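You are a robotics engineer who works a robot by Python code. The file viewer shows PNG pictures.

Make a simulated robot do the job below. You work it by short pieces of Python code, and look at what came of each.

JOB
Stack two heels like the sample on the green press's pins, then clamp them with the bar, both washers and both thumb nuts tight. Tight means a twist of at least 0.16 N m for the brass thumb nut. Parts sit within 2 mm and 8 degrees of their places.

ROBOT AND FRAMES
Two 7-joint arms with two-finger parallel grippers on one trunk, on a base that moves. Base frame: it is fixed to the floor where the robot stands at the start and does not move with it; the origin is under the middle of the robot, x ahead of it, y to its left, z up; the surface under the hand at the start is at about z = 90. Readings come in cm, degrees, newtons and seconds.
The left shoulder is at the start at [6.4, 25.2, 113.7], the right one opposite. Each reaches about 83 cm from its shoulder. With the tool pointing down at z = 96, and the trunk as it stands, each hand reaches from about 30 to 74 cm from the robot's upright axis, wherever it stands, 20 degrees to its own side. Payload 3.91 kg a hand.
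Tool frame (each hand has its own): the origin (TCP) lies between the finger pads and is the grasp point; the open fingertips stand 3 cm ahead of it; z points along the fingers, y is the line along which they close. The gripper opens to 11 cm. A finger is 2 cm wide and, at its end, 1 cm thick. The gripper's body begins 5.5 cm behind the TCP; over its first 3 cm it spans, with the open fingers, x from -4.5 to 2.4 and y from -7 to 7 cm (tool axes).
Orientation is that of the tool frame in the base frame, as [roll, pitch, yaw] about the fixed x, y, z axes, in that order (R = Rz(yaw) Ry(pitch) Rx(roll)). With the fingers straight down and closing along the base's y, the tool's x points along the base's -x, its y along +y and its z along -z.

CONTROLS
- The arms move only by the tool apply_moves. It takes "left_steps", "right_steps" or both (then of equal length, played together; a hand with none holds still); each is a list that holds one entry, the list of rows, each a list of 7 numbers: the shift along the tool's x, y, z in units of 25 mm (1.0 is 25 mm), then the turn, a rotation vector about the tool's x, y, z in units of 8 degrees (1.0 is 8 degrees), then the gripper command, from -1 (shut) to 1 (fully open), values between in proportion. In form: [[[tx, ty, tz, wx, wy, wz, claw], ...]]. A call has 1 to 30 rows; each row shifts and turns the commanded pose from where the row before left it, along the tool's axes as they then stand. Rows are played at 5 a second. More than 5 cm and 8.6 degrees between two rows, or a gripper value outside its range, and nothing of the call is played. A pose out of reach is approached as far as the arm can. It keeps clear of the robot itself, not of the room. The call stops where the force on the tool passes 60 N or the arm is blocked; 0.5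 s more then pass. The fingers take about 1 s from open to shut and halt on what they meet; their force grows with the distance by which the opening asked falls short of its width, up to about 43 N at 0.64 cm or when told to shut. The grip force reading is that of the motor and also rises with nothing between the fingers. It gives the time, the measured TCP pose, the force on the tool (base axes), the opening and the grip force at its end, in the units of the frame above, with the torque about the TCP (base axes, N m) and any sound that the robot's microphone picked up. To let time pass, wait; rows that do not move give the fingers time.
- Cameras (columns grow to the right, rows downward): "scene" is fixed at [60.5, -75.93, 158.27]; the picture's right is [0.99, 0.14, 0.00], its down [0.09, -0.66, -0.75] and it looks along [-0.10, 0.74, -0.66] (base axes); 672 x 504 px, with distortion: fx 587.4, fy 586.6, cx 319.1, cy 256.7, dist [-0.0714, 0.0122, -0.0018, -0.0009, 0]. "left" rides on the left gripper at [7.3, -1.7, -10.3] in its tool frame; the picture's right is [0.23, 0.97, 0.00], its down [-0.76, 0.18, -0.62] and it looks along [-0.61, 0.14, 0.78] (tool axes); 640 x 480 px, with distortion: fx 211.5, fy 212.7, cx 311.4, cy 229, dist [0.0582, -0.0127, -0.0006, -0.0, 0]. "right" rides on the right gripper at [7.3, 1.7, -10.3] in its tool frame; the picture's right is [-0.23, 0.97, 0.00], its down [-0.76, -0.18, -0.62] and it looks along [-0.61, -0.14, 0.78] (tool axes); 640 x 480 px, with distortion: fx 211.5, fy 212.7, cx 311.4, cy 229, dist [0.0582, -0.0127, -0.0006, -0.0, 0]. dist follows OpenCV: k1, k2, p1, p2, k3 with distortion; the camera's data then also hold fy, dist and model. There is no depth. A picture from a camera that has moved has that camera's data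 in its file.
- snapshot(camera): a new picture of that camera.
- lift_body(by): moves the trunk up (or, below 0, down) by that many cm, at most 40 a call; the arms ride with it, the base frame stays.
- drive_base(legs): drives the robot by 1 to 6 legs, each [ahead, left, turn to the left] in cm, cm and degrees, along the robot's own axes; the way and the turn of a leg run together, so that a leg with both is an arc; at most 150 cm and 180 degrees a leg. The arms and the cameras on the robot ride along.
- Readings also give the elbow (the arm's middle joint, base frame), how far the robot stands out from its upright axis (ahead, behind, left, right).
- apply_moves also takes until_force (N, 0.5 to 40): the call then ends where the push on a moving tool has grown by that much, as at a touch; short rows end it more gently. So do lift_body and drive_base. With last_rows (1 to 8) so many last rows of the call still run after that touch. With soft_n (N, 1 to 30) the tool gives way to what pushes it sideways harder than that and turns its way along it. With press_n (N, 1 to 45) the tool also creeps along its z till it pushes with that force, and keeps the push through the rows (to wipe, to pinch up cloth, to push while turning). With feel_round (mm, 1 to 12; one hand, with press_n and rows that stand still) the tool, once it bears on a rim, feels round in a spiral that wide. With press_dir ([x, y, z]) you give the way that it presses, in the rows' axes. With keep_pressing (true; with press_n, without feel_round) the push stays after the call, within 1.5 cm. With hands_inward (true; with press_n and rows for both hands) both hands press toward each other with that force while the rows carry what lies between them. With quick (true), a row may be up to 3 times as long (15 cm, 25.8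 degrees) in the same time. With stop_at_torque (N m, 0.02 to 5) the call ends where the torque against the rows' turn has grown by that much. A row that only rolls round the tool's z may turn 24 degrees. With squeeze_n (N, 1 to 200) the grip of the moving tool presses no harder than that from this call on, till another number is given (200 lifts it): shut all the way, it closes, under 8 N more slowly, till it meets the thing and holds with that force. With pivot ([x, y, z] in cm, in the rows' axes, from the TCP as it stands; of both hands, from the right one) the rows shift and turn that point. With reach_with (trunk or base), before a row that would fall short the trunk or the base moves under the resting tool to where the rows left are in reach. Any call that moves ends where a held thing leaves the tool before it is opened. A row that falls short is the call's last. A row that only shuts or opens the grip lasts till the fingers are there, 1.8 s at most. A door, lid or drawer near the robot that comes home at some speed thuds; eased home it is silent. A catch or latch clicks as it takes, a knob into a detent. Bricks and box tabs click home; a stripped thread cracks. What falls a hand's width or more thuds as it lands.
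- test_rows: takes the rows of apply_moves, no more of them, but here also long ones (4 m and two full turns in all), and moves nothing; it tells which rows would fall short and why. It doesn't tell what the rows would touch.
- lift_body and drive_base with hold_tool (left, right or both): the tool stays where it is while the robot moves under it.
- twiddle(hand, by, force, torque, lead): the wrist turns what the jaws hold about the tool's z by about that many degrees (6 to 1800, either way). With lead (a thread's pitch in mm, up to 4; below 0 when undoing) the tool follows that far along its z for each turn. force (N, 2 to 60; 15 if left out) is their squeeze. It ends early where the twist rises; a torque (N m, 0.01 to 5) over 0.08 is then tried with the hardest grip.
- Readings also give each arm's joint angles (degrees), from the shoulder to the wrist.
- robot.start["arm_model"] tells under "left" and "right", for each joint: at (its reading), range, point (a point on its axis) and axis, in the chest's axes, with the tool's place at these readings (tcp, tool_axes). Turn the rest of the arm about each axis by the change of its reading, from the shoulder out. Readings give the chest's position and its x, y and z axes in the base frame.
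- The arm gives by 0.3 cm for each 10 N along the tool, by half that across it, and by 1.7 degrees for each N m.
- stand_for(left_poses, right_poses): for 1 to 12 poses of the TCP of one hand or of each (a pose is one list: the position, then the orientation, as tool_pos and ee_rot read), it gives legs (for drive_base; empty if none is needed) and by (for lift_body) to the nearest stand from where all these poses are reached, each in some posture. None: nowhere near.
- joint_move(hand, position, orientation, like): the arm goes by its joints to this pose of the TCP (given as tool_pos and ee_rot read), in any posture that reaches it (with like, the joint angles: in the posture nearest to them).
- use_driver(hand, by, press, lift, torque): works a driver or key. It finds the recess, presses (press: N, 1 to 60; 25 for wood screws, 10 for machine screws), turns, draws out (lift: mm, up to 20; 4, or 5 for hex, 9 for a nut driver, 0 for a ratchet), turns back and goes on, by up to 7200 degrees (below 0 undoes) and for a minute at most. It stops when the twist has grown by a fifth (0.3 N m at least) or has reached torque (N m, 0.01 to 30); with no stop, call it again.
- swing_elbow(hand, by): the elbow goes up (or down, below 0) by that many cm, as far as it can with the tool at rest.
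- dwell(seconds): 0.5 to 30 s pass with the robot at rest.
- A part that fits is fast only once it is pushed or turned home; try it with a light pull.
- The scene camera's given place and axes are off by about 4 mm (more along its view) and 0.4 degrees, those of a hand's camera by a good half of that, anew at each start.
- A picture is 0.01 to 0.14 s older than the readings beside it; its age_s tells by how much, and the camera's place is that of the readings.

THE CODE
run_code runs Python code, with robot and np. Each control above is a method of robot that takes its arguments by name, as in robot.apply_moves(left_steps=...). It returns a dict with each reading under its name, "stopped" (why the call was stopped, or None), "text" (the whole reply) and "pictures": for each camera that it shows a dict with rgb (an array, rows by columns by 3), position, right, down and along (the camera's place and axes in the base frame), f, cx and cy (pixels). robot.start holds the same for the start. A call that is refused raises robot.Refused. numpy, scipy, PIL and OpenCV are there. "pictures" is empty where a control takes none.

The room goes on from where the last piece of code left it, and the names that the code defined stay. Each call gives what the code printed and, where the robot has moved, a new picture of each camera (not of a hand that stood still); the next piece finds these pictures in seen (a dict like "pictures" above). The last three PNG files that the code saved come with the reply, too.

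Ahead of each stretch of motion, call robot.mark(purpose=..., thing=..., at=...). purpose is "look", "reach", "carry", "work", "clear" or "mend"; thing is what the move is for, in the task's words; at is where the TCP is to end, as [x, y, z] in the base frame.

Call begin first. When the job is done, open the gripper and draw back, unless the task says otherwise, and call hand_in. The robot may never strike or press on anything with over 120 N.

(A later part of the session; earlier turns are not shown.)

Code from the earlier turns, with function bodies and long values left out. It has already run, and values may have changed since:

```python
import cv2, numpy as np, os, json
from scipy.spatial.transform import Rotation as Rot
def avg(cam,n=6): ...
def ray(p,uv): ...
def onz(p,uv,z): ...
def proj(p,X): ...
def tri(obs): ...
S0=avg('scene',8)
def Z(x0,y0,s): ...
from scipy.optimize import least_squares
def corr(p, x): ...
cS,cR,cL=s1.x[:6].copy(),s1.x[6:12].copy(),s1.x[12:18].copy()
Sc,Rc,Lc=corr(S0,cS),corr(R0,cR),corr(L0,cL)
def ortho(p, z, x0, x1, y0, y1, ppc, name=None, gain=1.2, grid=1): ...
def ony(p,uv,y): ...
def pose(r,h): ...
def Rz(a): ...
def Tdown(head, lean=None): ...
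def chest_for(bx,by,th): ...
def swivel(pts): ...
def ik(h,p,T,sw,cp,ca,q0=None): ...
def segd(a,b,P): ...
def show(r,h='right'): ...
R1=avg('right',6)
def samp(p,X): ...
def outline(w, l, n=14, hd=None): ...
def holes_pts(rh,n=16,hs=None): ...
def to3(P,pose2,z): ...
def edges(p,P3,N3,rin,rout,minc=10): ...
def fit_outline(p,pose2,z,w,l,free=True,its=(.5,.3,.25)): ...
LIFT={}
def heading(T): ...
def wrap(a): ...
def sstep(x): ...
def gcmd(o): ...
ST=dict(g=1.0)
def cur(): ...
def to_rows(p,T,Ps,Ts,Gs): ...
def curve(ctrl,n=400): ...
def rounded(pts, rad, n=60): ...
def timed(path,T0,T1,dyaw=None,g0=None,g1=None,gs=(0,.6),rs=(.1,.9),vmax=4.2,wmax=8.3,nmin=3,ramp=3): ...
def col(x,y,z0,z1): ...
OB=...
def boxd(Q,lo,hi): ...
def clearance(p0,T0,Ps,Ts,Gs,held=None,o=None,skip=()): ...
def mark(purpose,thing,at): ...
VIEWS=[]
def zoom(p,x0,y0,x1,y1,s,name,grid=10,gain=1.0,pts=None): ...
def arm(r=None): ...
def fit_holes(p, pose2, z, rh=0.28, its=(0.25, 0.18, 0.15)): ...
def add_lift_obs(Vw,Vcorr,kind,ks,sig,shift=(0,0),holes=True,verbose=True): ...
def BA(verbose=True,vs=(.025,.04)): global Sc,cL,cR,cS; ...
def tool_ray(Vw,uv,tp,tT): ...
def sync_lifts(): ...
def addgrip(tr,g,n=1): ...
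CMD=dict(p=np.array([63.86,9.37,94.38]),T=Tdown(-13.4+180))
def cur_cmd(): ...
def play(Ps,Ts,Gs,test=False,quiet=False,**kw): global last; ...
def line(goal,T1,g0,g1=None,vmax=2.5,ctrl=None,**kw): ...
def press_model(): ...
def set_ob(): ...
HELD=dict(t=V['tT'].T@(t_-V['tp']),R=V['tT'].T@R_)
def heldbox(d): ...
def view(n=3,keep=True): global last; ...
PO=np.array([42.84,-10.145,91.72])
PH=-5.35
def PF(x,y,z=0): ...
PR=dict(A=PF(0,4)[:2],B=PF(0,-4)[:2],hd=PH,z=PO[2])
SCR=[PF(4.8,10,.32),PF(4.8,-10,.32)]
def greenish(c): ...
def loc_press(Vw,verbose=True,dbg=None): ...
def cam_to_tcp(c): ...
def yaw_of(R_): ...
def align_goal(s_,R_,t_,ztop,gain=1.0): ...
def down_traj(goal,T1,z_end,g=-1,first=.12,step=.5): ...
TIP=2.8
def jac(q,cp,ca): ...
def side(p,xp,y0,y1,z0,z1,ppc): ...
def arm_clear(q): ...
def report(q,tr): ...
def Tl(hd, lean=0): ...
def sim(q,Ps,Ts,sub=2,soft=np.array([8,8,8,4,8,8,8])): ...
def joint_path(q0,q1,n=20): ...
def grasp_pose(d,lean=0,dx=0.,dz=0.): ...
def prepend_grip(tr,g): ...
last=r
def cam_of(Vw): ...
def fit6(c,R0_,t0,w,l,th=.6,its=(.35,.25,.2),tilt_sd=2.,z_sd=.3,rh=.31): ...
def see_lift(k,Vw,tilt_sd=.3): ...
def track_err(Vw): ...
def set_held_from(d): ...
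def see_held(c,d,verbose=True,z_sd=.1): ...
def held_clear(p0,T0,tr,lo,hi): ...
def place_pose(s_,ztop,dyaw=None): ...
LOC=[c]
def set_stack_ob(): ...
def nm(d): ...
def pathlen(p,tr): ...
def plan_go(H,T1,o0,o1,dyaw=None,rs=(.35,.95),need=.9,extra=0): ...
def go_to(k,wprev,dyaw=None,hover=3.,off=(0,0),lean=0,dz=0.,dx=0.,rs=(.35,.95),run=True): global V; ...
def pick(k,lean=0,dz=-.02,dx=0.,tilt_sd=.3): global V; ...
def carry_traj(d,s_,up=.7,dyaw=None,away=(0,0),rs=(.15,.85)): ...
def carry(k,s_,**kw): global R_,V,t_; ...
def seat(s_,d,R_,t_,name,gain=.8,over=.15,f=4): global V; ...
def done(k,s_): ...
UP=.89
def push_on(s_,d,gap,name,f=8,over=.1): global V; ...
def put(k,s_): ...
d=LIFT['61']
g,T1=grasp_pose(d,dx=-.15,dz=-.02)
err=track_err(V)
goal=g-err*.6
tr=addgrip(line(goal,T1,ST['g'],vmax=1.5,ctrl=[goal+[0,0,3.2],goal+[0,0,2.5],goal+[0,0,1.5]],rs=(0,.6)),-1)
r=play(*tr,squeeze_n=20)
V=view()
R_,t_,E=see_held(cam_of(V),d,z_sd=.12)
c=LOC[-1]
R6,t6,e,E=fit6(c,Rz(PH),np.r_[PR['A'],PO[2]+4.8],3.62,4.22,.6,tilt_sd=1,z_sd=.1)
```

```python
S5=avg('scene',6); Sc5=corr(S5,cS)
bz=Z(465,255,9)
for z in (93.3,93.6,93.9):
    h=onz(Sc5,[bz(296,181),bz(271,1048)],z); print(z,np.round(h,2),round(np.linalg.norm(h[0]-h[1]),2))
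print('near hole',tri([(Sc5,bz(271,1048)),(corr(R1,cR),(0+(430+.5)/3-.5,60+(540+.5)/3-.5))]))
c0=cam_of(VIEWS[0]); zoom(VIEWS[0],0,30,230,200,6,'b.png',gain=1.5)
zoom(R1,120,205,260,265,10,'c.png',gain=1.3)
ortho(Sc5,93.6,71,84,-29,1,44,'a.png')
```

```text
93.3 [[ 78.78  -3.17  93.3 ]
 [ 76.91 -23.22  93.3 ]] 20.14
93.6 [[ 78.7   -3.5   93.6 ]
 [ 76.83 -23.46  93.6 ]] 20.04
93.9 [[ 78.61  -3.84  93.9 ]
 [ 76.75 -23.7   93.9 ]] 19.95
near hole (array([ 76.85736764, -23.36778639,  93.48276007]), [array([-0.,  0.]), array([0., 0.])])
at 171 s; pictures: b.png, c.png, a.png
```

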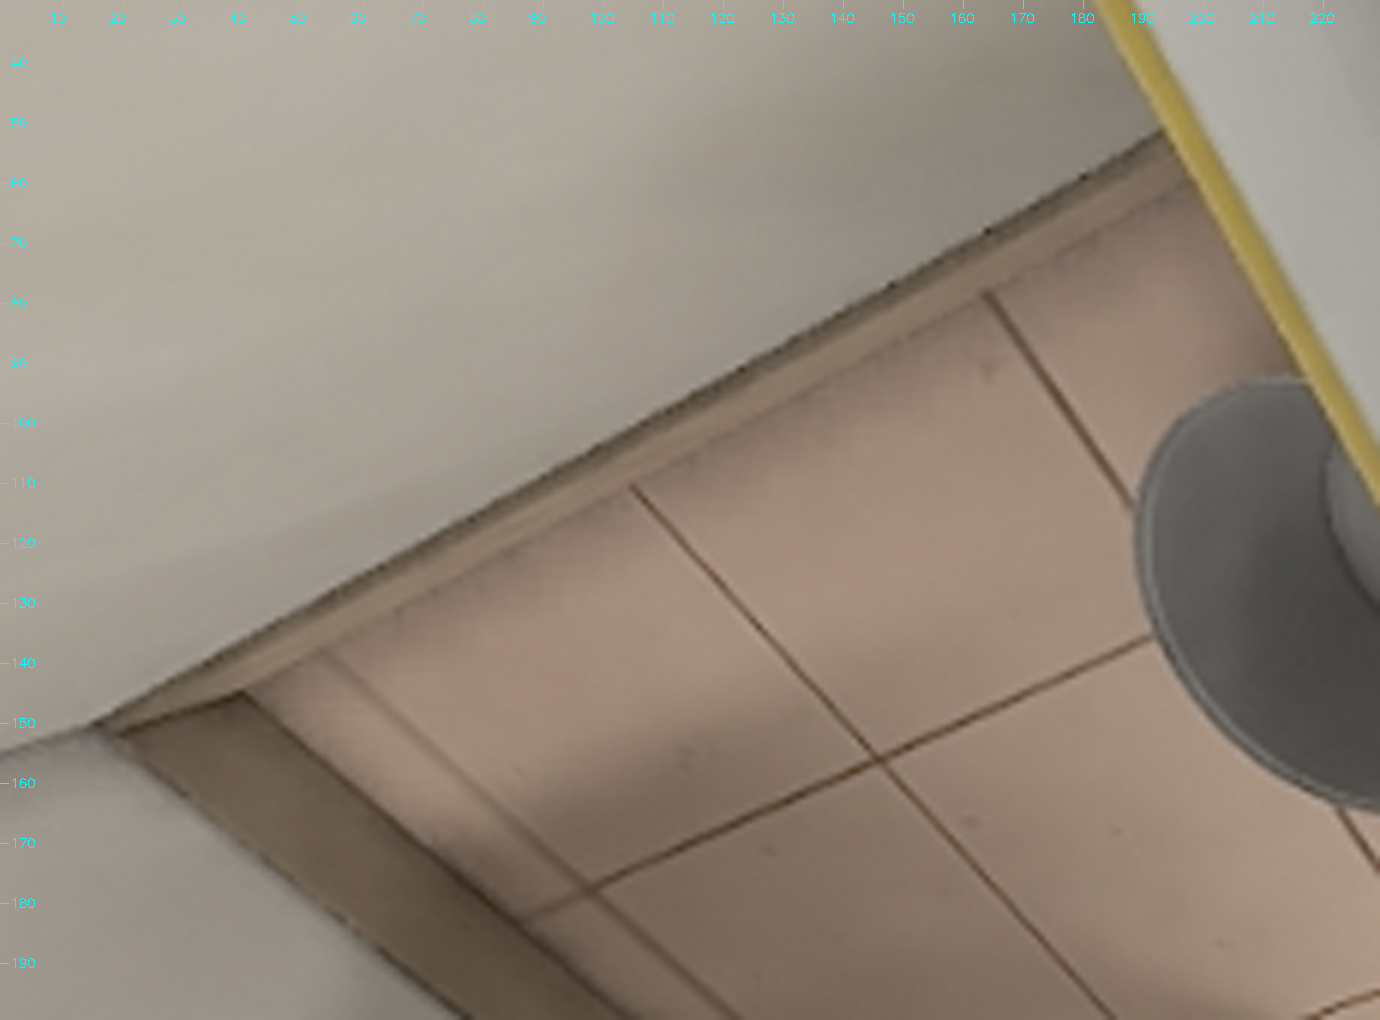

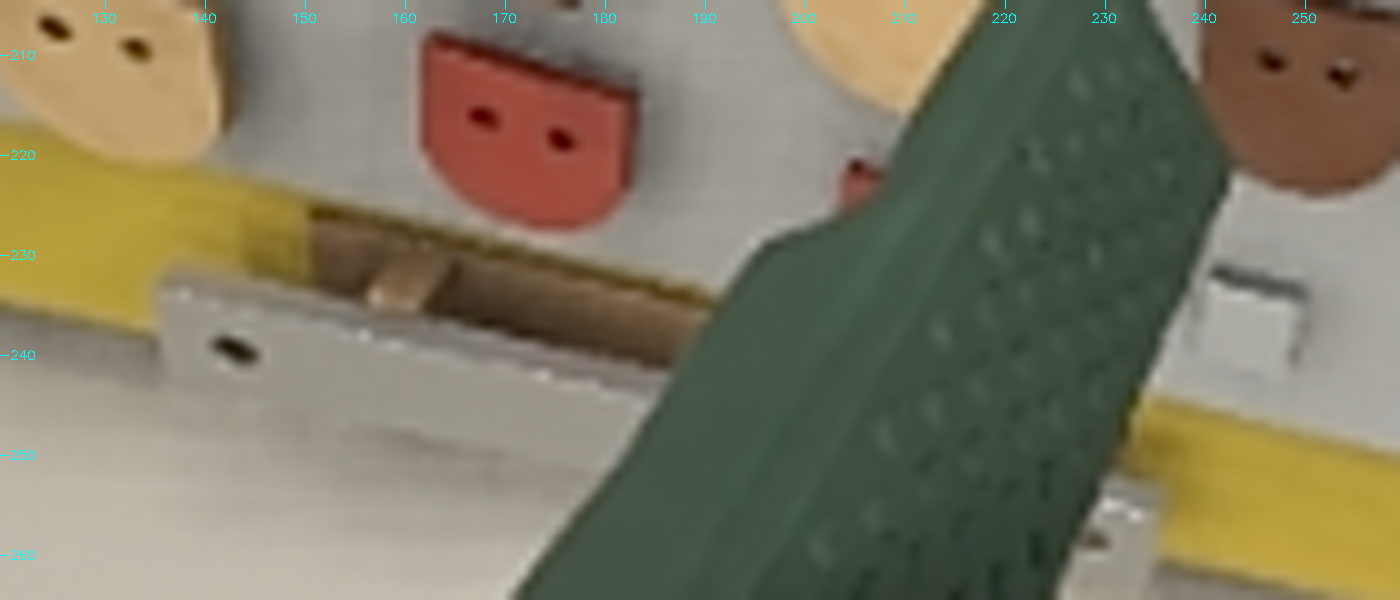

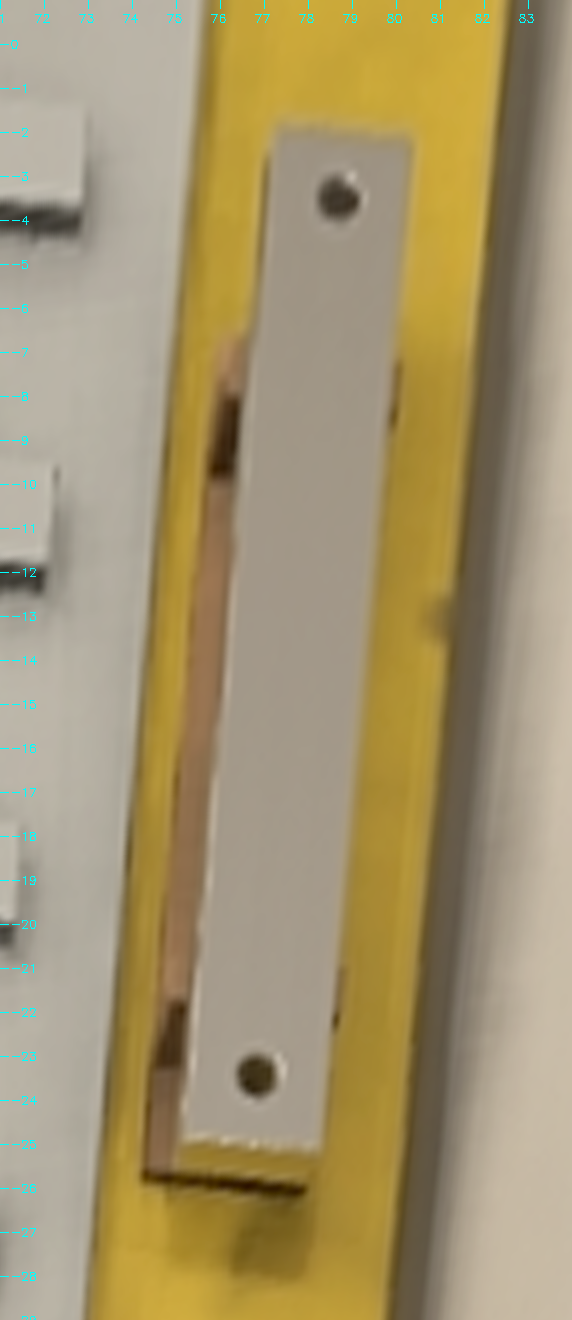

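```python
fl=onz(c0,[(105,110.3),(164,78.3),(40.5,144.8)],0); print(fl)
def wx(P): return P[:,0]-(P[:,1]+13.45)*np.tan(np.radians(5.35))
print('baseboard front at bar',wx(fl))
dr=ray(c0,(19.7,152))[0]; o=c0['position']; tt=np.linalg.norm((fl[2]-o)[:2])/np.linalg.norm(dr[:2]); hb=(o+dr*tt)[2]; print('height',hb)
print('wall at bar',wx(onz(c0,[(193.5,51),(123.5,90.7),(15.5,150)],hb)), 'front top',wx(onz(c0,[(194.8,53.2),(19.7,152)],hb)))
BAR=dict(c=np.array([77.77,-13.45,93.55]),hd=-5.35,w=3.2,t=.8,l=23.2)
def bar_grasp(lean=10,off=1.6,depth=.85):
    hd=BAR['hd']; T=Rot.from_rotvec(Rz(hd)@np.array([0,-np.radians(lean),0])).as_matrix()@Tdown(hd+90+180)
    tipc=BAR['c']+Rz(hd)@[0,off,0]-[0,0,depth]
    return tipc-T[:,2]*TIP,T
g,T1=bar_grasp(); print(g,np.round(T1,2))
```

```text
[[9.25191515e+01 9.65230518e+01 1.42108547e-14]
 [8.95037683e+01 6.37272011e+01 0.00000000e+00]
 [9.63341678e+01 1.38163412e+02 0.00000000e+00]]
baseboard front at bar [82.2204566  82.27632092 82.13595972]
height 9.587512505157633
wall at bar [83.36342182 83.28689    83.21365309] front top [82.74274097 82.00751058]
[ 77.43508637 -11.81163564  95.45746171] [[ 0.09  0.98  0.17]
 [ 1.   -0.09 -0.02]
 [ 0.    0.17 -0.98]]
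at 171 s; pictures: none, as the robot has not moved
```

```python
done('61','B')
OB['wall']=(np.array([[83.25+(y+13.45)*.0936,y,z] for y in np.arange(-30,8,1.) for z in np.arange(92,125,1.)]),0)
g,T1=bar_grasp(lean=7,off=.8,depth=1.0); H=g-T1[:,2]*4.5
p,T=cur_cmd(); p0=p.copy(); CMD['p']=p+[-.1,0,0]
tr,cl=plan_go(H,T1,4.7,4.7,rs=(.2,.85)); CMD['p']=p0
print(len(tr[0]),cl,play(*tr,test=True),report(last['right_joint angles'],tr)[0],clearance(H,T1,[g],[T1],[gcmd(4.7)]))
tr=(np.r_[[p0+[-.1,0,0]]*2,tr[0]],[T,T]+list(tr[1]),np.r_[-1,gcmd(4.7),tr[2]])
mark('reach','clamp bar',H); r=play(*tr); V=view(); c=cam_of(V); print(arm_clear(r['right_joint angles']))
ortho(c,93.55,70,85,-24,0,50,'a.png')
```

```text
== seated 61 B
17 {'studN': 1.7, 'pinsA': 3.5, 'pinsB': 1.2, 'wall': 1.7, 'stackA': 2.6, 'stackB': 0.4} every row is in reach bottle 11.9 sw 77 q [-49, 125, 67, 46, -79, 82, -68] margin 8(j6) {'wall': 1.2}
t 175.6 stop None pos [76.75, -12.78, 99.86] rot [172.9, -0.2, 84.6] F [-0.5, 0.7, -0.7] M [-0.05, 0.0, 0.02] open 4.71 gf 0.0
   q [-46.1, 124.7, 61.9, 47.4, -76.2, 80.5, -67.4] elbow [44.17, -18.73, 119.03] chest [0.62, 16.22, 115.06] {}
   meas-cmd [-0.21 -0.21  0.06] [ 0.19 -0.12 -0.05]
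(np.float64(16.053307739936322), np.float64(73.82965311146874), array([ 44.12761561, -18.61356263, 119.25502671]))
at 176 s; pictures: scene, right, a.png
```

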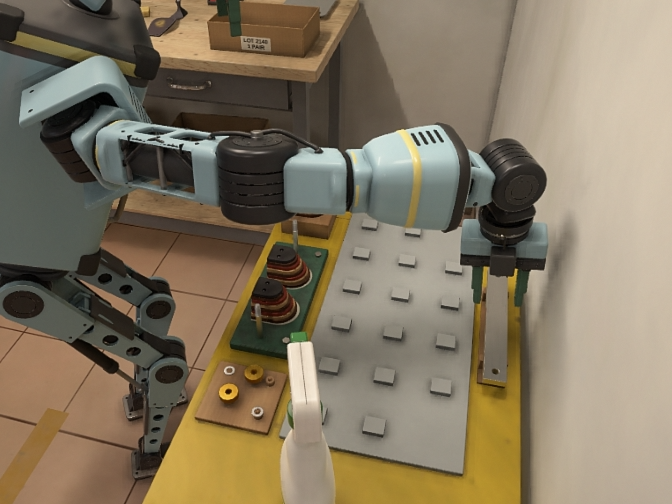

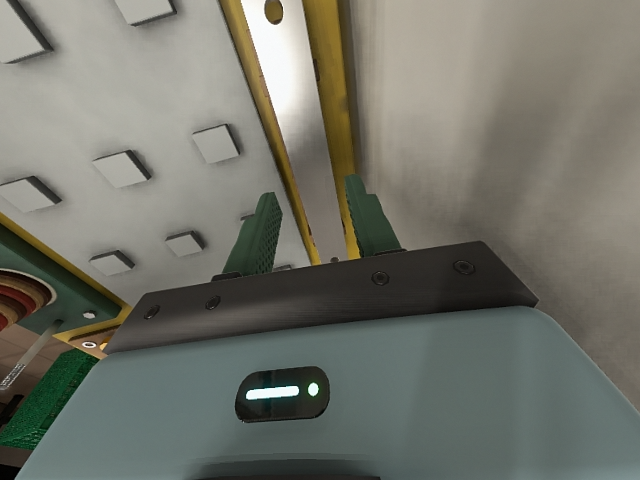

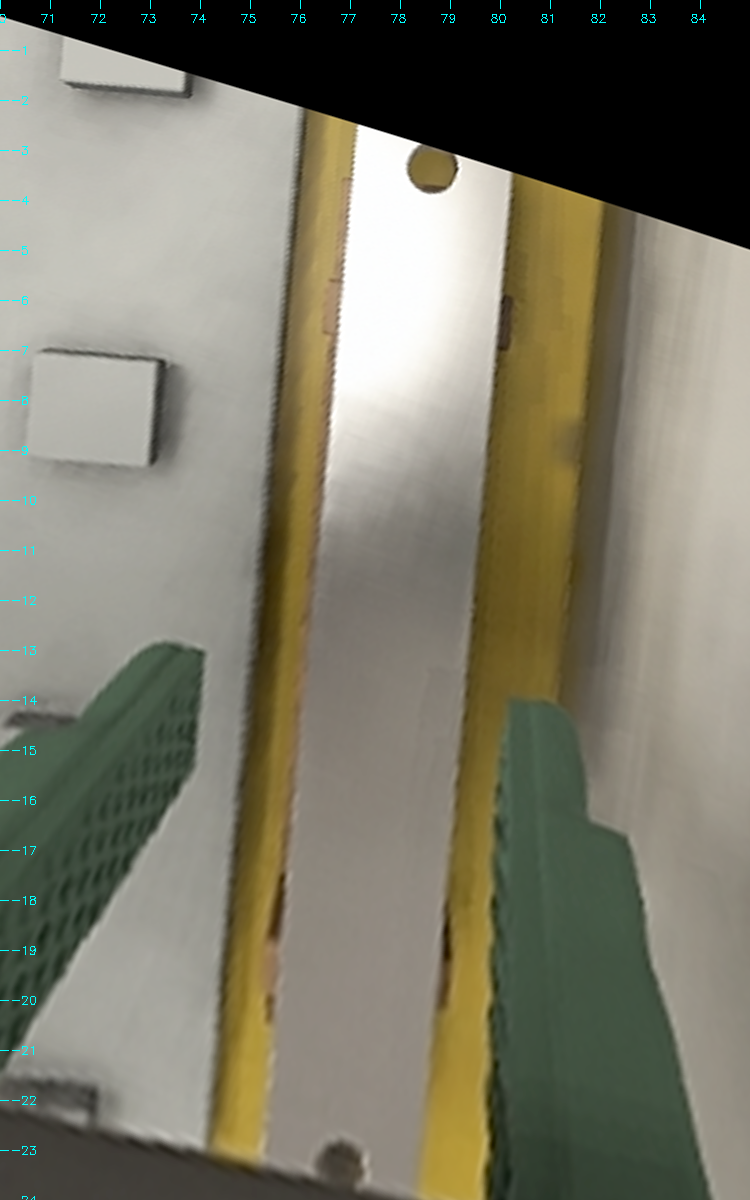

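```python
BAR['c']=np.array([77.73,-13.33,93.55]); BAR['hd']=-5.32
g,T1=bar_grasp(lean=7,off=.8,depth=1.0); qh=last['right_joint angles']; cp,ca=last['chest position'],last['chest axes']; p,T=cur_cmd()
Tp=Rot.from_rotvec(Rz(PH)@np.array([0,-np.radians(4),0])).as_matrix()@Tdown(PH+270)
seq=[(g,T1),(np.array([70,-13,103]),T1),(PF(.8,.8,9.5),Tp),(PF(.8,.8,7.4),Tp),(PF(.8,.8,12),Tp),(np.array([45.3,-33.1,99]),Tl(PH+45)),(np.array([45.3,-33.1,94]),Tl(PH+45)),(PF(.8,-10,10),Tl(PH+45)),(np.array([39.5,-26.4,93.7]),Tl(PH)),(PF(.8,10,10),Tl(PH))]
for sw in(None,45,30):
    q=np.array(qh) if sw is None else ik('right',p,T,sw,cp,ca,qh)[0]; pp,TT=p,T; print('swivel',sw,np.round(q),np.round(arm_clear(q)[2],1))
    for P_,T_ in seq:
        tr=timed(np.array([pp,P_]),TT,T_,g0=0,g1=0); s_,q=report(q,tr); print('   ',np.round(P_),s_,np.round(arm_clear(q)[2])); pp,TT=P_,T_
```

```text
swivel None [-46. 125.  62.  47. -76.  80. -67.] [ 44.1 -18.6 119.3]
    [ 77. -13.  95.] bottle 16.4 sw 70 q [-52, 126, 62, 44, -74, 76, -69] margin 14(j1) [ 45. -17. 117.]
    [ 70 -13 103] bottle 12.8 sw 83 q [-34, 111, 61, 74, -84, 86, -54] margin 17(j1) [ 40. -26. 120.]
    [ 44.  -9. 101.] bottle 12.2 sw 103 q [-22, 81, 65, 137, -86, 105, -18] margin 7(j4) [ 28. -35. 111.]
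    [44. -9. 99.] bottle 17.9 sw 101 q [-24, 79, 63, 137, -90, 102, -19] margin 7(j4) [ 28. -36. 111.]
    [ 44.  -9. 104.] bottle 17.1 sw 105 q [-20, 82, 68, 135, -82, 108, -18] margin 7(j4) [ 29. -35. 112.]
    [ 45. -33.  99.] bottle 4.4 sw 105 q [-47, 60, 89, 109, -94, 106, -24] margin 6(j6) [ 16. -38. 110.]
    [ 45. -33.  94.] bottle 4.2 sw 100 q [-47, 58, 81, 109, -97, 98, -24] margin 11(j6) [ 15. -38. 109.]
    [ 43. -20. 102.] bottle 5.2 sw 104 q [-48, 66, 93, 129, -84, 107, 4] margin 8(j6) [ 19. -38. 111.]
    [ 40. -26.  94.] bottle 13.2 sw 97 q [-51, 52, 82, 129, -95, 96, 34] margin 9(j6) [ 11. -38. 110.]
    [ 45.  -0. 102.] bottle 12.0 sw 93 q [-46, 100, 85, 132, -80, 97, 86] margin 7(j4) [ 37. -30. 117.]
swivel 45 [-35. 133.  26.  46. -48.  71. -74.] [ 44.3 -15.7 123.3]
    [ 77. -13.  95.] bottle 19.3 sw 43 q [-41, 133, 28, 44, -47, 67, -75] margin 14(j2) [ 45. -15. 121.]
    [ 70 -13 103] bottle 17.9 sw 53 q [-11, 125, 16, 74, -59, 69, -61] margin 15(j2) [ 39. -22. 128.]
    [ 44.  -9. 101.] bottle 17.0 sw 60 q [45, 124, -24, 137, -72, 64, -26] margin 7(j4) [ 25. -32. 132.]
    [44. -9. 99.] bottle 22.0 sw 59 q [42, 122, -26, 137, -76, 62, -24] margin 7(j4) [ 26. -32. 131.]
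    [ 44.  -9. 104.] bottle 22.4 sw 61 q [47, 125, -22, 135, -68, 67, -28] margin 7(j4) [ 23. -32. 132.]
    [ 45. -33.  99.] bottle 4.7 sw 51 q [60, 131, -64, 109, -61, 61, -33] margin 9(j4) [ 18. -34. 132.]
    [ 45. -33.  94.] bottle 4.2 sw 48 q [58, 127, -69, 109, -65, 54, -31] margin 16(j2) [ 19. -34. 130.]
    [ 43. -20. 102.] bottle 5.2 sw 52 q [55, 136, -48, 129, -62, 60, -10] margin 11(j2) [ 18. -31. 135.]
    [ 40. -26.  94.] bottle 13.4 sw 36 q [48, 137, -67, 129, -67, 40, 24] margin 9(j2) [ 19. -31. 135.]
    [ 45.  -0. 102.] bottle 14.2 sw 41 q [16, 139, 0, 132, -56, 52, 67] margin 7(j4) [ 30. -21. 138.]
swivel 30 [-32. 138.  11.  46. -33.  67. -79.] [ 44.4 -13.7 124.9]
    [ 77. -13.  95.] bottle 21.3 sw 28 q [-39, 138, 13, 44, -31, 63, -79] margin 9(j2) [ 45. -13. 122.]
    [ 70 -13 103] bottle 20.2 sw 34 q [-9, 136, -1, 74, -40, 60, -69] margin 9(j2) [ 39. -18. 132.]
    [ 44.  -9. 101.] bottle 20.1 sw 42 q [34, 139, -25, 137, -62, 48, -34] margin 7(j4) [ 24. -26. 139.]
    [44. -9. 99.] bottle 24.6 sw 40 q [31, 138, -25, 137, -66, 44, -31] margin 7(j4) [ 25. -25. 138.]
    [ 44.  -9. 104.] bottle 24.9 sw 45 q [38, 139, -23, 135, -58, 53, -36] margin 7(j4) [ 22. -27. 139.]
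    [ 45. -33.  99.] bottle 4.9 sw 40 q [49, 135, -63, 109, -53, 54, -39] margin 8(j2) [ 19. -31. 135.]
    [ 45. -33.  94.] bottle 4.2 sw 38 q [47, 130, -66, 109, -57, 47, -36] margin 13(j2) [ 22. -32. 133.]
    [ 43. -20. 102.] bottle 5.2 sw 46 q [50, 139, -47, 129, -58, 56, -13] margin 8(j2) [ 18. -30. 137.]
    [ 40. -26.  94.] bottle 13.4 sw 33 q [45, 138, -66, 129, -64, 37, 22] margin 8(j2) [ 20. -30. 136.]
    [ 45.  -0. 102.] bottle 14.2 sw 41 q [16, 139, 0, 132, -56, 52, 67] margin 7(j4) [ 30. -21. 138.]
at 176 s; pictures: none, as the robot has not moved
```

```python
mark('reach','clamp bar',g)
r=robot.swing_elbow(hand='right',by=4); last=r; show(r)
V=view(); err=track_err(V); print(err)
goal=g-err*.6; tr=line(goal,T1,ST['g'],vmax=1.5,ctrl=[goal-T1[:,2]*3],rs=(0,.6))
r=play(*addgrip(tr,-1),squeeze_n=200)
V=view(); c=cam_of(V); ortho(c,93.55,70,85,-20,0,50,'a.png')
S6=avg('scene',4); zoom(S6,440,200,580,400,6,'b.png',gain=1.3)
```

```text
t 177.1 stop None pos [76.73, -12.81, 99.88] rot [172.8, -0.2, 84.5] F [-0.2, -0.1, -0.4] M [0.02, -0.01, 0.02] open 4.71 gf 0.1
   q [-36.5, 129.7, 35.9, 47.5, -57.4, 72.8, -70.6] elbow [44.14, -17.23, 122.55] chest [0.61, 16.18, 115.09] {}
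[-0.16173128 -0.24283265  0.0749013 ]
t 179.2 stop None pos [77.48, -12.51, 95.47] rot [172.7, -0.2, 84.5] F [1.0, 0.4, -0.4] M [0.05, -0.06, 0.02] open 3.24 gf 42.9
   q [-43.1, 130.8, 36.7, 44.9, -55.2, 68.4, -71.8] elbow [44.71, -16.24, 120.21] chest [0.61, 16.21, 115.09] {}
   meas-cmd [-0.08 -0.15  0.19] [ 0.17 -0.32 -0.18]
at 179 s; pictures: scene, right, a.png, b.png
```

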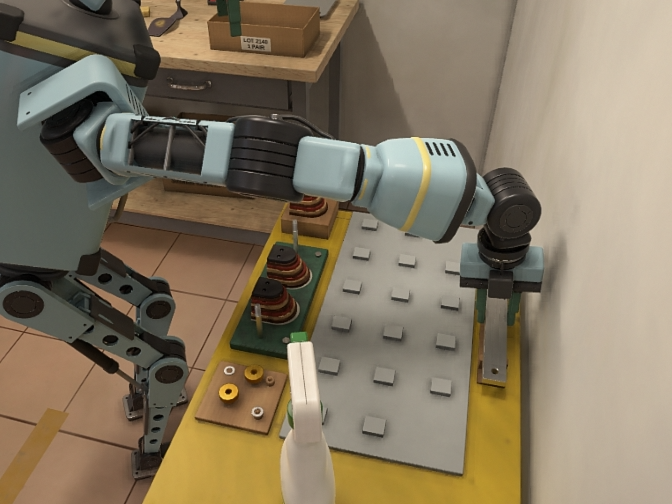

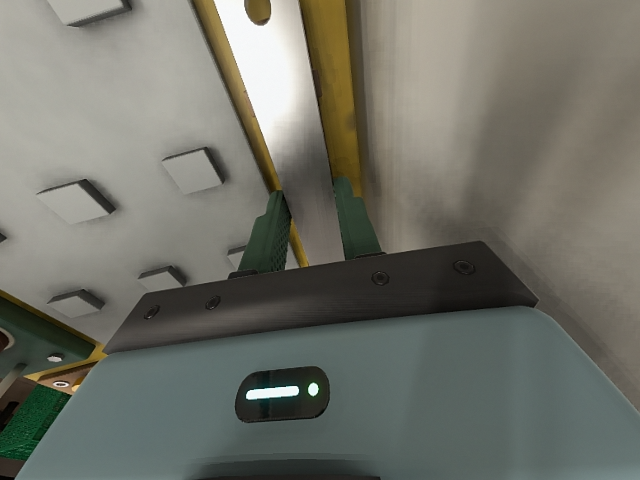

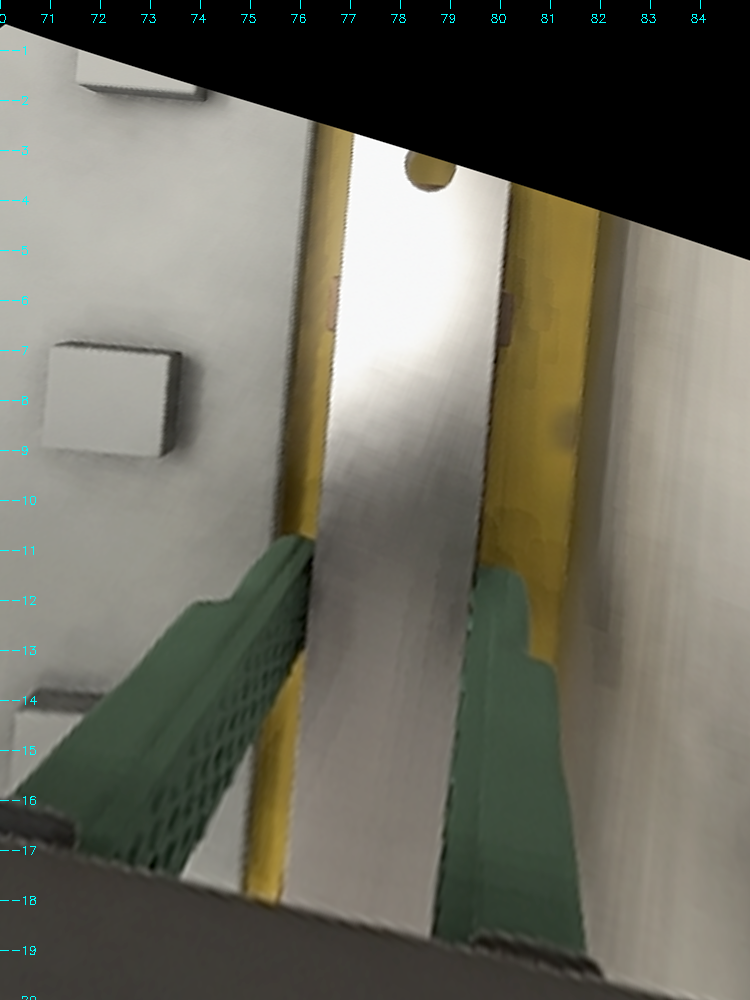

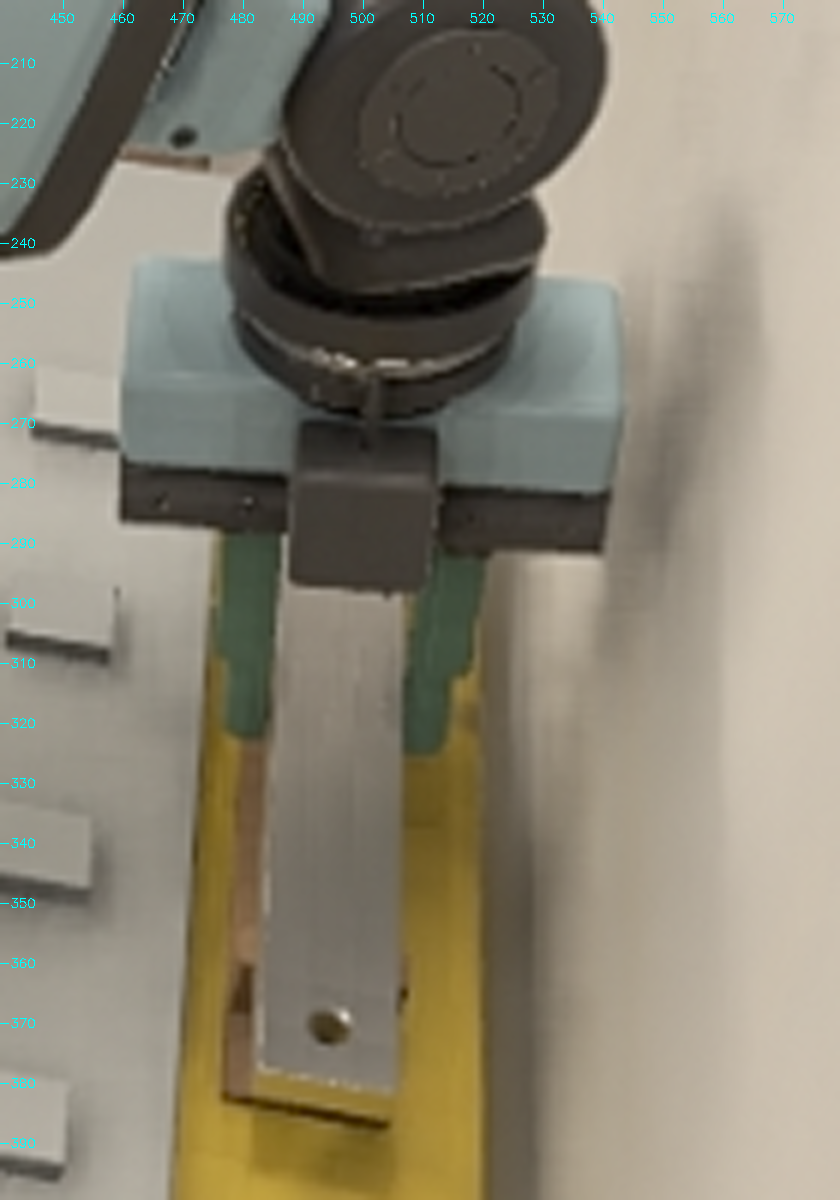

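```python
def fit_bar(c,R0_,t0,its=(.35,.2,.15),roll_sd=1.,z_sd=.1,w=3.2):
    ys=np.r_[np.arange(-4.5,-1.4,.3),np.arange(2.6,10,.3)]; a=np.radians(np.arange(170,371,8.))
    P=np.r_[np.c_[np.full(len(ys),-w/2),ys],np.c_[np.full(len(ys),w/2),ys],np.c_[.5*np.cos(a),10+.5*np.sin(a)]]
    N=np.r_[[[-1,0]]*len(ys),[[1,0]]*len(ys),-np.c_[np.cos(a),np.sin(a)]]; ish=np.arange(len(P))>=2*len(ys)
    P=np.c_[P,np.zeros(len(P))]; N=np.c_[N,np.zeros(len(P))]; x=np.zeros(7); o=np.array(c['position'])
    def RT(x): return R0_@Rot.from_rotvec(np.radians(x[3:6])).as_matrix(),t0+x[:3]
    for it,rr in enumerate(its):
        R_,t_=RT(x); P3=P@R_.T+t_; N3=N@R_.T; t=edges(c,P3,N3,rr,rr,minc=10)
        uv=np.r_['1',proj(c,P3-N3*rr),proj(c,P3+N3*rr)]; ok=~np.isnan(t)&(uv[:,[1,3]].min(1)>1); D=(P3+np.nan_to_num(t)[:,None]*N3)-o
        def f(x):
            R_,t_=RT(x); Dl=D@R_; ol=(o-t_)@R_
            e=(((ol+Dl*(-ol[2]/Dl[:,2])[:,None]-P)*N).sum(1)-x[6]*ish)[ok]/(.02 if it else .05)
            return np.r_[np.sign(e)*np.sqrt(np.log1p(e**2)),x[3]/2,x[4]/roll_sd,x[2]/z_sd,x[6]/.01]
        s=least_squares(f,x,x_scale=[.02,.02,.05,.3,1,.1,.02]); x=s.x
    R_,t_=RT(x); return R_,t_,np.median(np.abs(s.fun[:-4]))*.02,(D+o)[ok],int((ok&ish).sum())
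tp,tT=cam_to_tcp(c)
Rb,tb,e,E,nh=fit_bar(c,Rz(BAR['hd']),BAR['c']); print(np.round(tb,2),np.round(Rot.from_matrix(Rb).as_euler('xyz',degrees=True),2),e,nh)
HELD['t']=tT.T@(tb-tp); HELD['R']=tT.T@Rb; print('in tool',HELD['t'])
PR['bar']=PF(.81,0)[:2]
p,T=cur_cmd(); goal,T1,dy=place_pose('bar',PO[2]+6.9+1.0+.8)
path=curve([p,p-T[:,2]*5,p+[-3,0,8.5],goal+[8,0,2.5],goal+[0,0,2.5],goal]); tr=timed(path,T,T1,g0=-1,g1=-1,vmax=3.2,ramp=4)
cl=clearance(p,T,*tr,o=3.3); cl.update(held_clear(p,T,tr,(-1.6,-11.6,-.8),(1.6,11.6,0)))
print(goal,len(tr[0]),cl,play(*tr,test=True),report(last['right_joint angles'],tr)[0])
assert min(cl.values())>.5
mark('carry','clamp bar',goal); r=play(*tr)
V=view(); c=loc_press(V,dbg='a.png'); S7=avg('scene',4); zoom(S7,200,170,360,350,7,'b.png',gain=1.3)
```

```text
[ 77.7  -13.28  93.52] [-0.33 -1.02 -5.26] 0.009767989765536255 24
in tool [-0.80002247  0.05843556  1.92960091]
[ 43.43265794  -9.39574398 102.32809645] 16 {'pinsA': 3.2, 'wall': 1.1, 'stackA': 2.8, 'stackB': 3.4, 'held-studN': 0.7, 'held-studF': 0.6} every row is in reach bottle 14.5 sw 106 q [-15, 80, 62, 139, -87, 107, -17] margin 5(j6)
t 182.9 stop None pos [43.46, -9.3, 102.47] rot [172.8, -0.3, 84.5] F [0.4, 0.0, -5.9] M [0.04, 0.02, 0.02] open 3.24 gf 43.3
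   q [11.6, 75.6, 40.1, 138.7, -88.3, 114.5, -16.1] elbow [29.67, -34.22, 107.1] chest [0.8, 16.11, 114.68] {}
   meas-cmd [0.03 0.1  0.14] [ 0.28 -0.23  0.09]
press fit [ 0.051 -0.212  0.636  0.015  0.09  -0.101] edges 33 med 0.01 screws []
at 183 s; pictures: scene, right, a.png, b.png
```

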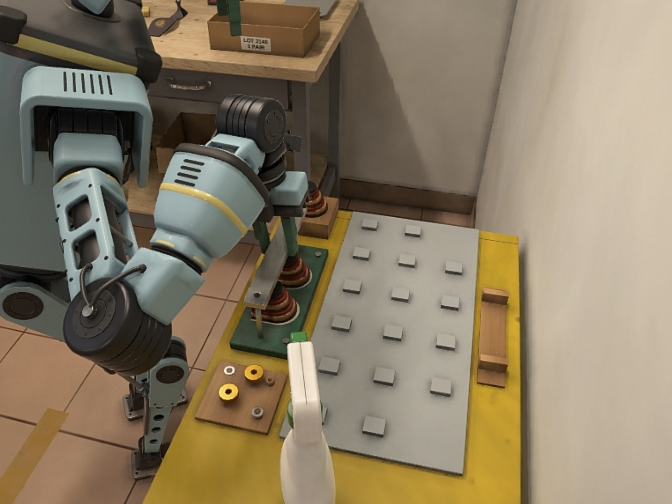

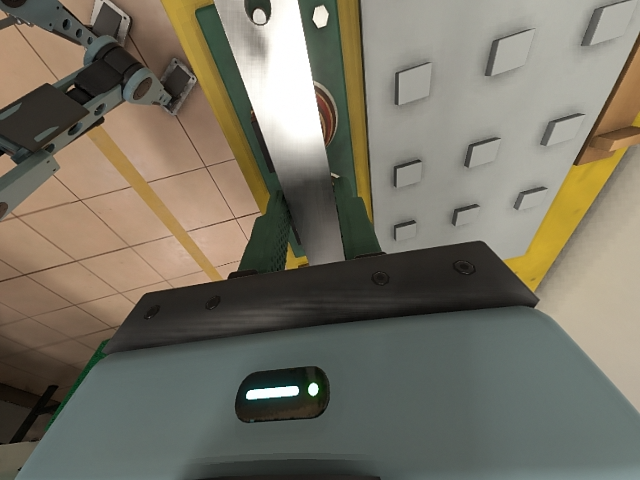

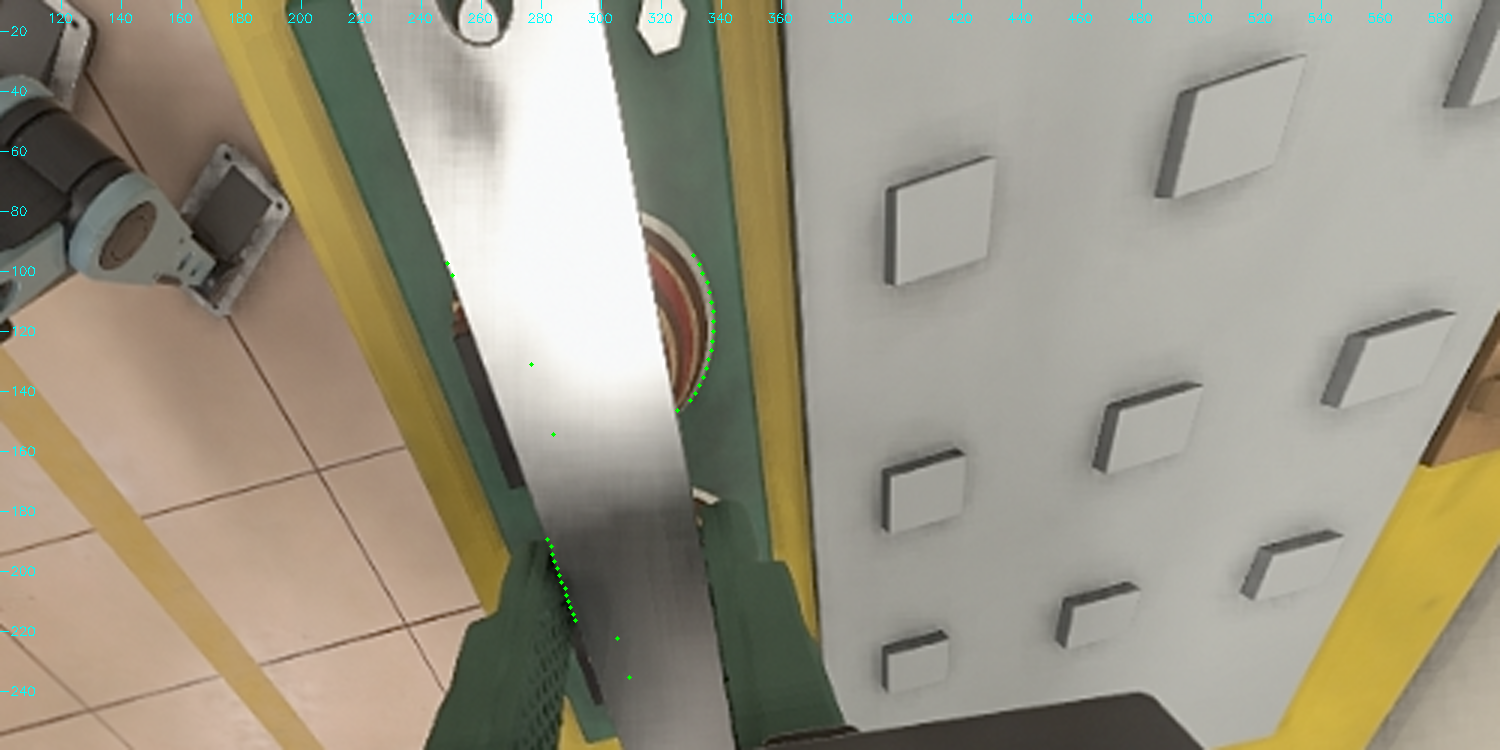

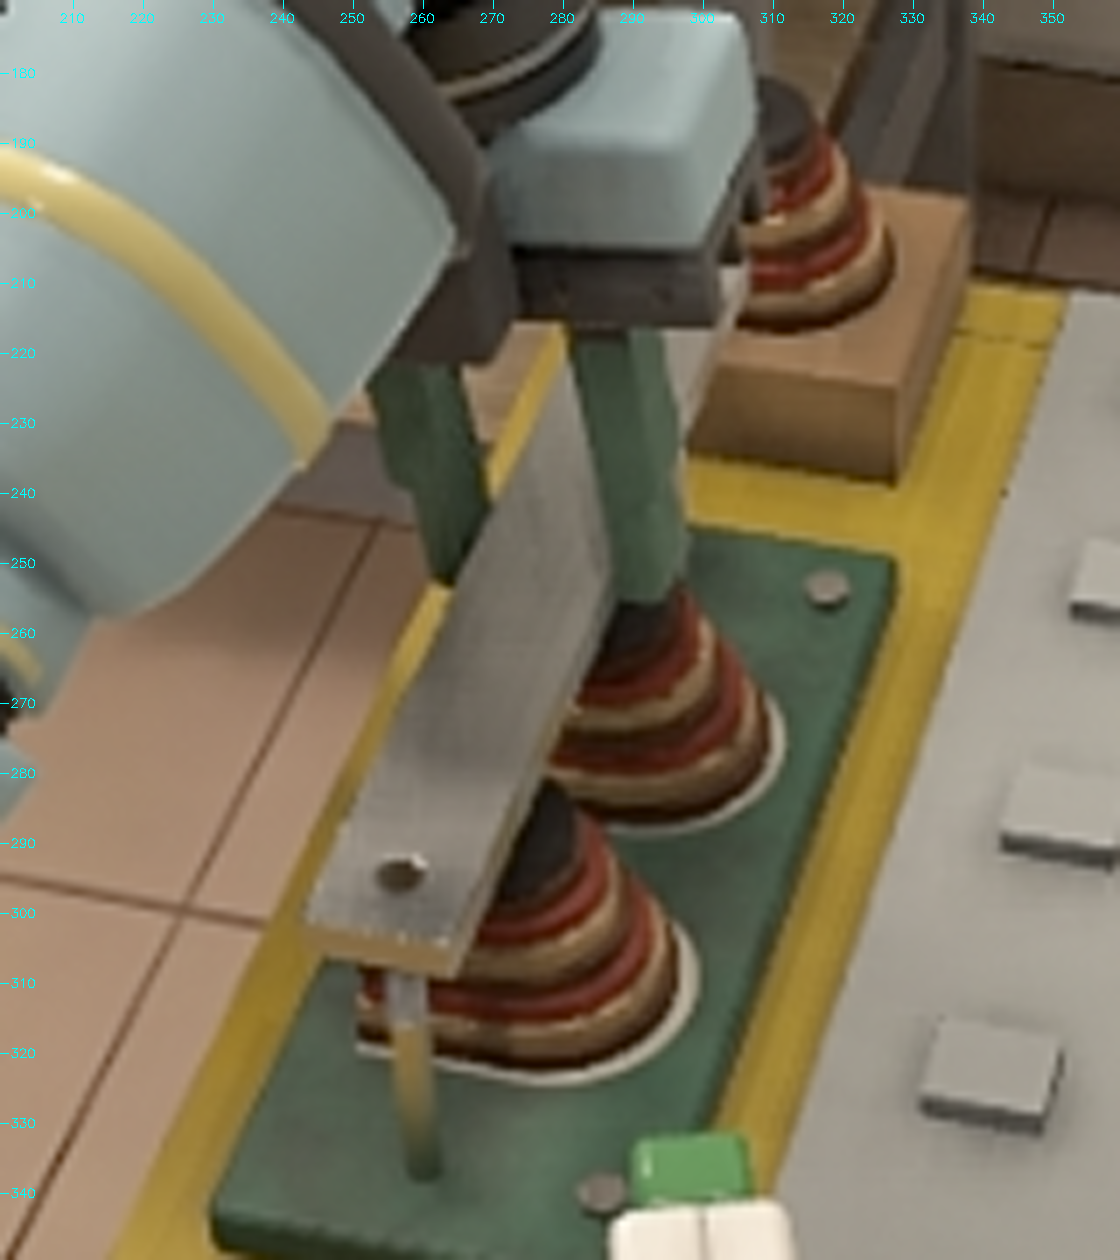

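```python
c=cam_of(V); tp,tT=cam_to_tcp(c)
Rb,tb,e,E,nh=fit_bar(c,tT@HELD['R'],tp+tT@HELD['t']); print(np.round(tb,2),np.round(Rot.from_matrix(Rb).as_euler('xyz',degrees=True),2),e,nh,'in tool',np.round(tT.T@(tb-tp),2))
hF=tb+Rb@[0,10,0]; hN=tb+Rb@[0,-10,0]; print('holes',np.round(hF,2),np.round(hN,2),'studs',np.round(PF(.81,10,6.9),2),np.round(PF(.81,-10,6.9),2))
zoom(V,225,0,345,50,12,'a.png',pts=np.r_[proj(c,E),proj(c,np.array([PF(.81,10,6.9),SCR[0]]))])
zoom(S7,238,280,280,325,20,'b.png',gain=1.3,pts=proj(Sc,np.array([hN,PF(.81,-10,6.9)])))
zoom(S5,238,280,280,345,14,'c.png',gain=1.3)
zoom(S0,238,290,280,345,16,'c.png',gain=1.3,pts=proj(Sc,np.array([PF(.81,-10,0),PF(.81,-10,6.9)])))
```

```text
[ 43.71 -10.09 100.29] [ 1.03 -2.04 -5.59] 0.00927950997790883 25 in tool [-0.8  -0.03  2.14]
holes [ 44.68  -0.14 100.47] [ 42.74 -20.04 100.11] studs [44.58 -0.26 98.62] [ 42.71 -20.18  98.62]
at 183 s; pictures: a.png, b.png, c.png
```

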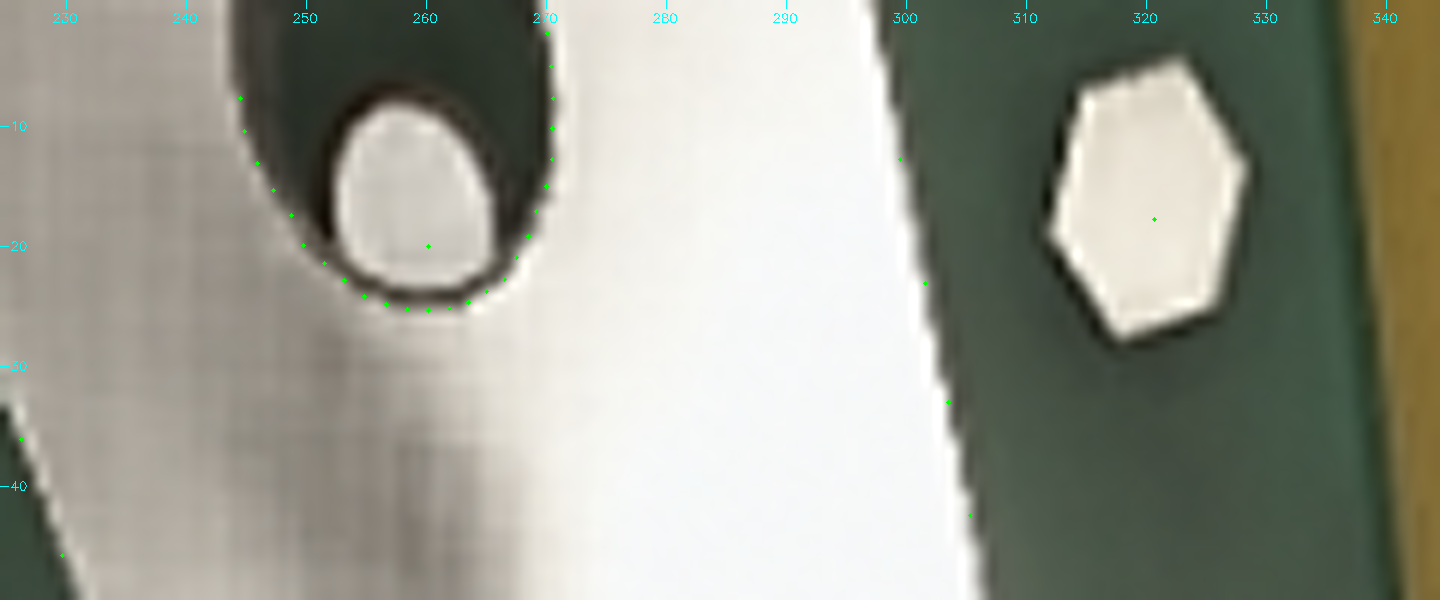

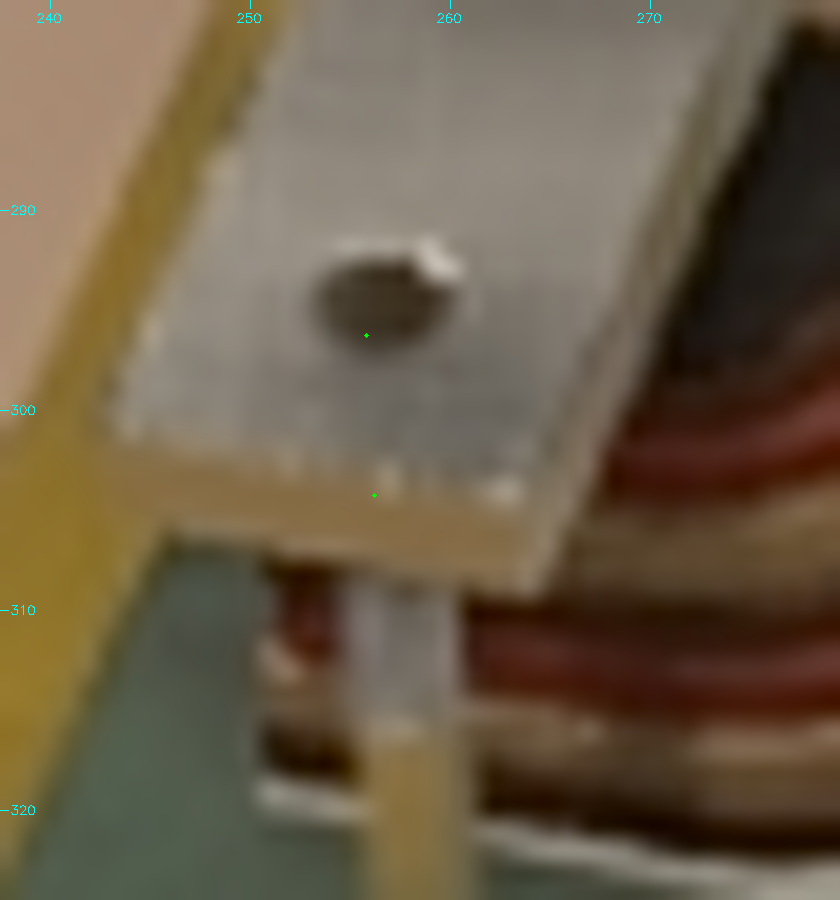

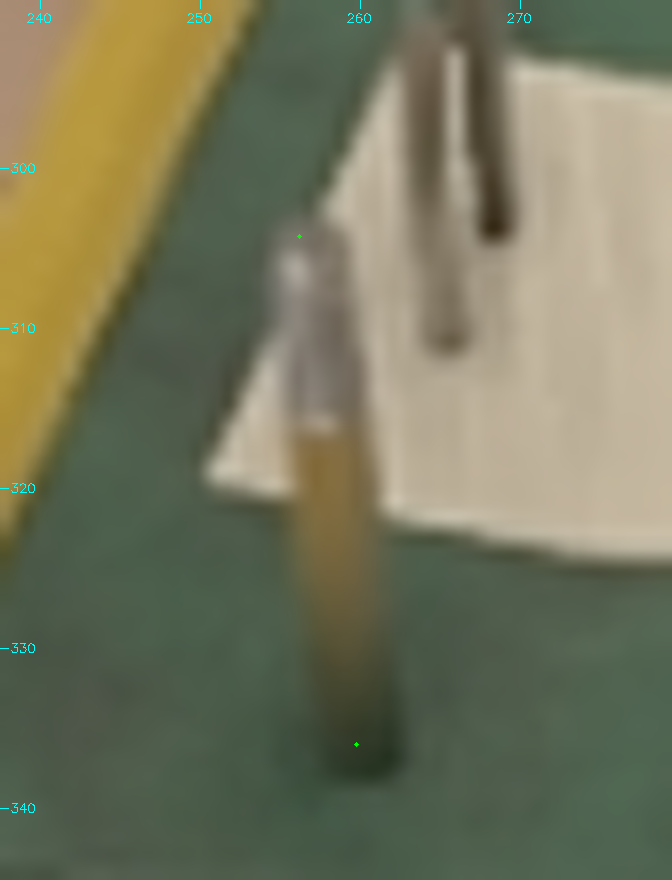

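```python
p,T=cur_cmd(); goal=p+[-.06,-.03,-3.1]
tr=down_traj(goal,T,goal[2]-.25,first=.4,step=.4); mark('carry','clamp bar',goal)
r=robot.apply_moves(right_steps=[to_rows(p,T,*tr)],until_force=12); last=r; show(r)
CMD['p']=tr[0][-1].copy()
if r['stopped']: CMD['p'][2]=cur()[0][2]
V=view(); c=cam_of(V); tp,tT=cam_to_tcp(c); print(tp+tT@HELD['t'])
S7=avg('scene',4); zoom(S7,200,170,360,350,7,'b.png',gain=1.3)
```

```text
t 185.0 stop None pos [43.44, -9.47, 99.48] rot [172.5, -0.2, 84.6] F [2.8, 3.7, 3.6] M [-0.1, -0.03, 0.07] open 3.24 gf 42.8
   q [-3.9, 75.1, 48.7, 140.4, -92.7, 108.4, -17.8] elbow [28.09, -35.27, 107.02] chest [0.85, 16.12, 114.54] {}
[ 43.57309538 -10.28120198  97.49011348]
at 185 s; pictures: scene, right, b.png
```

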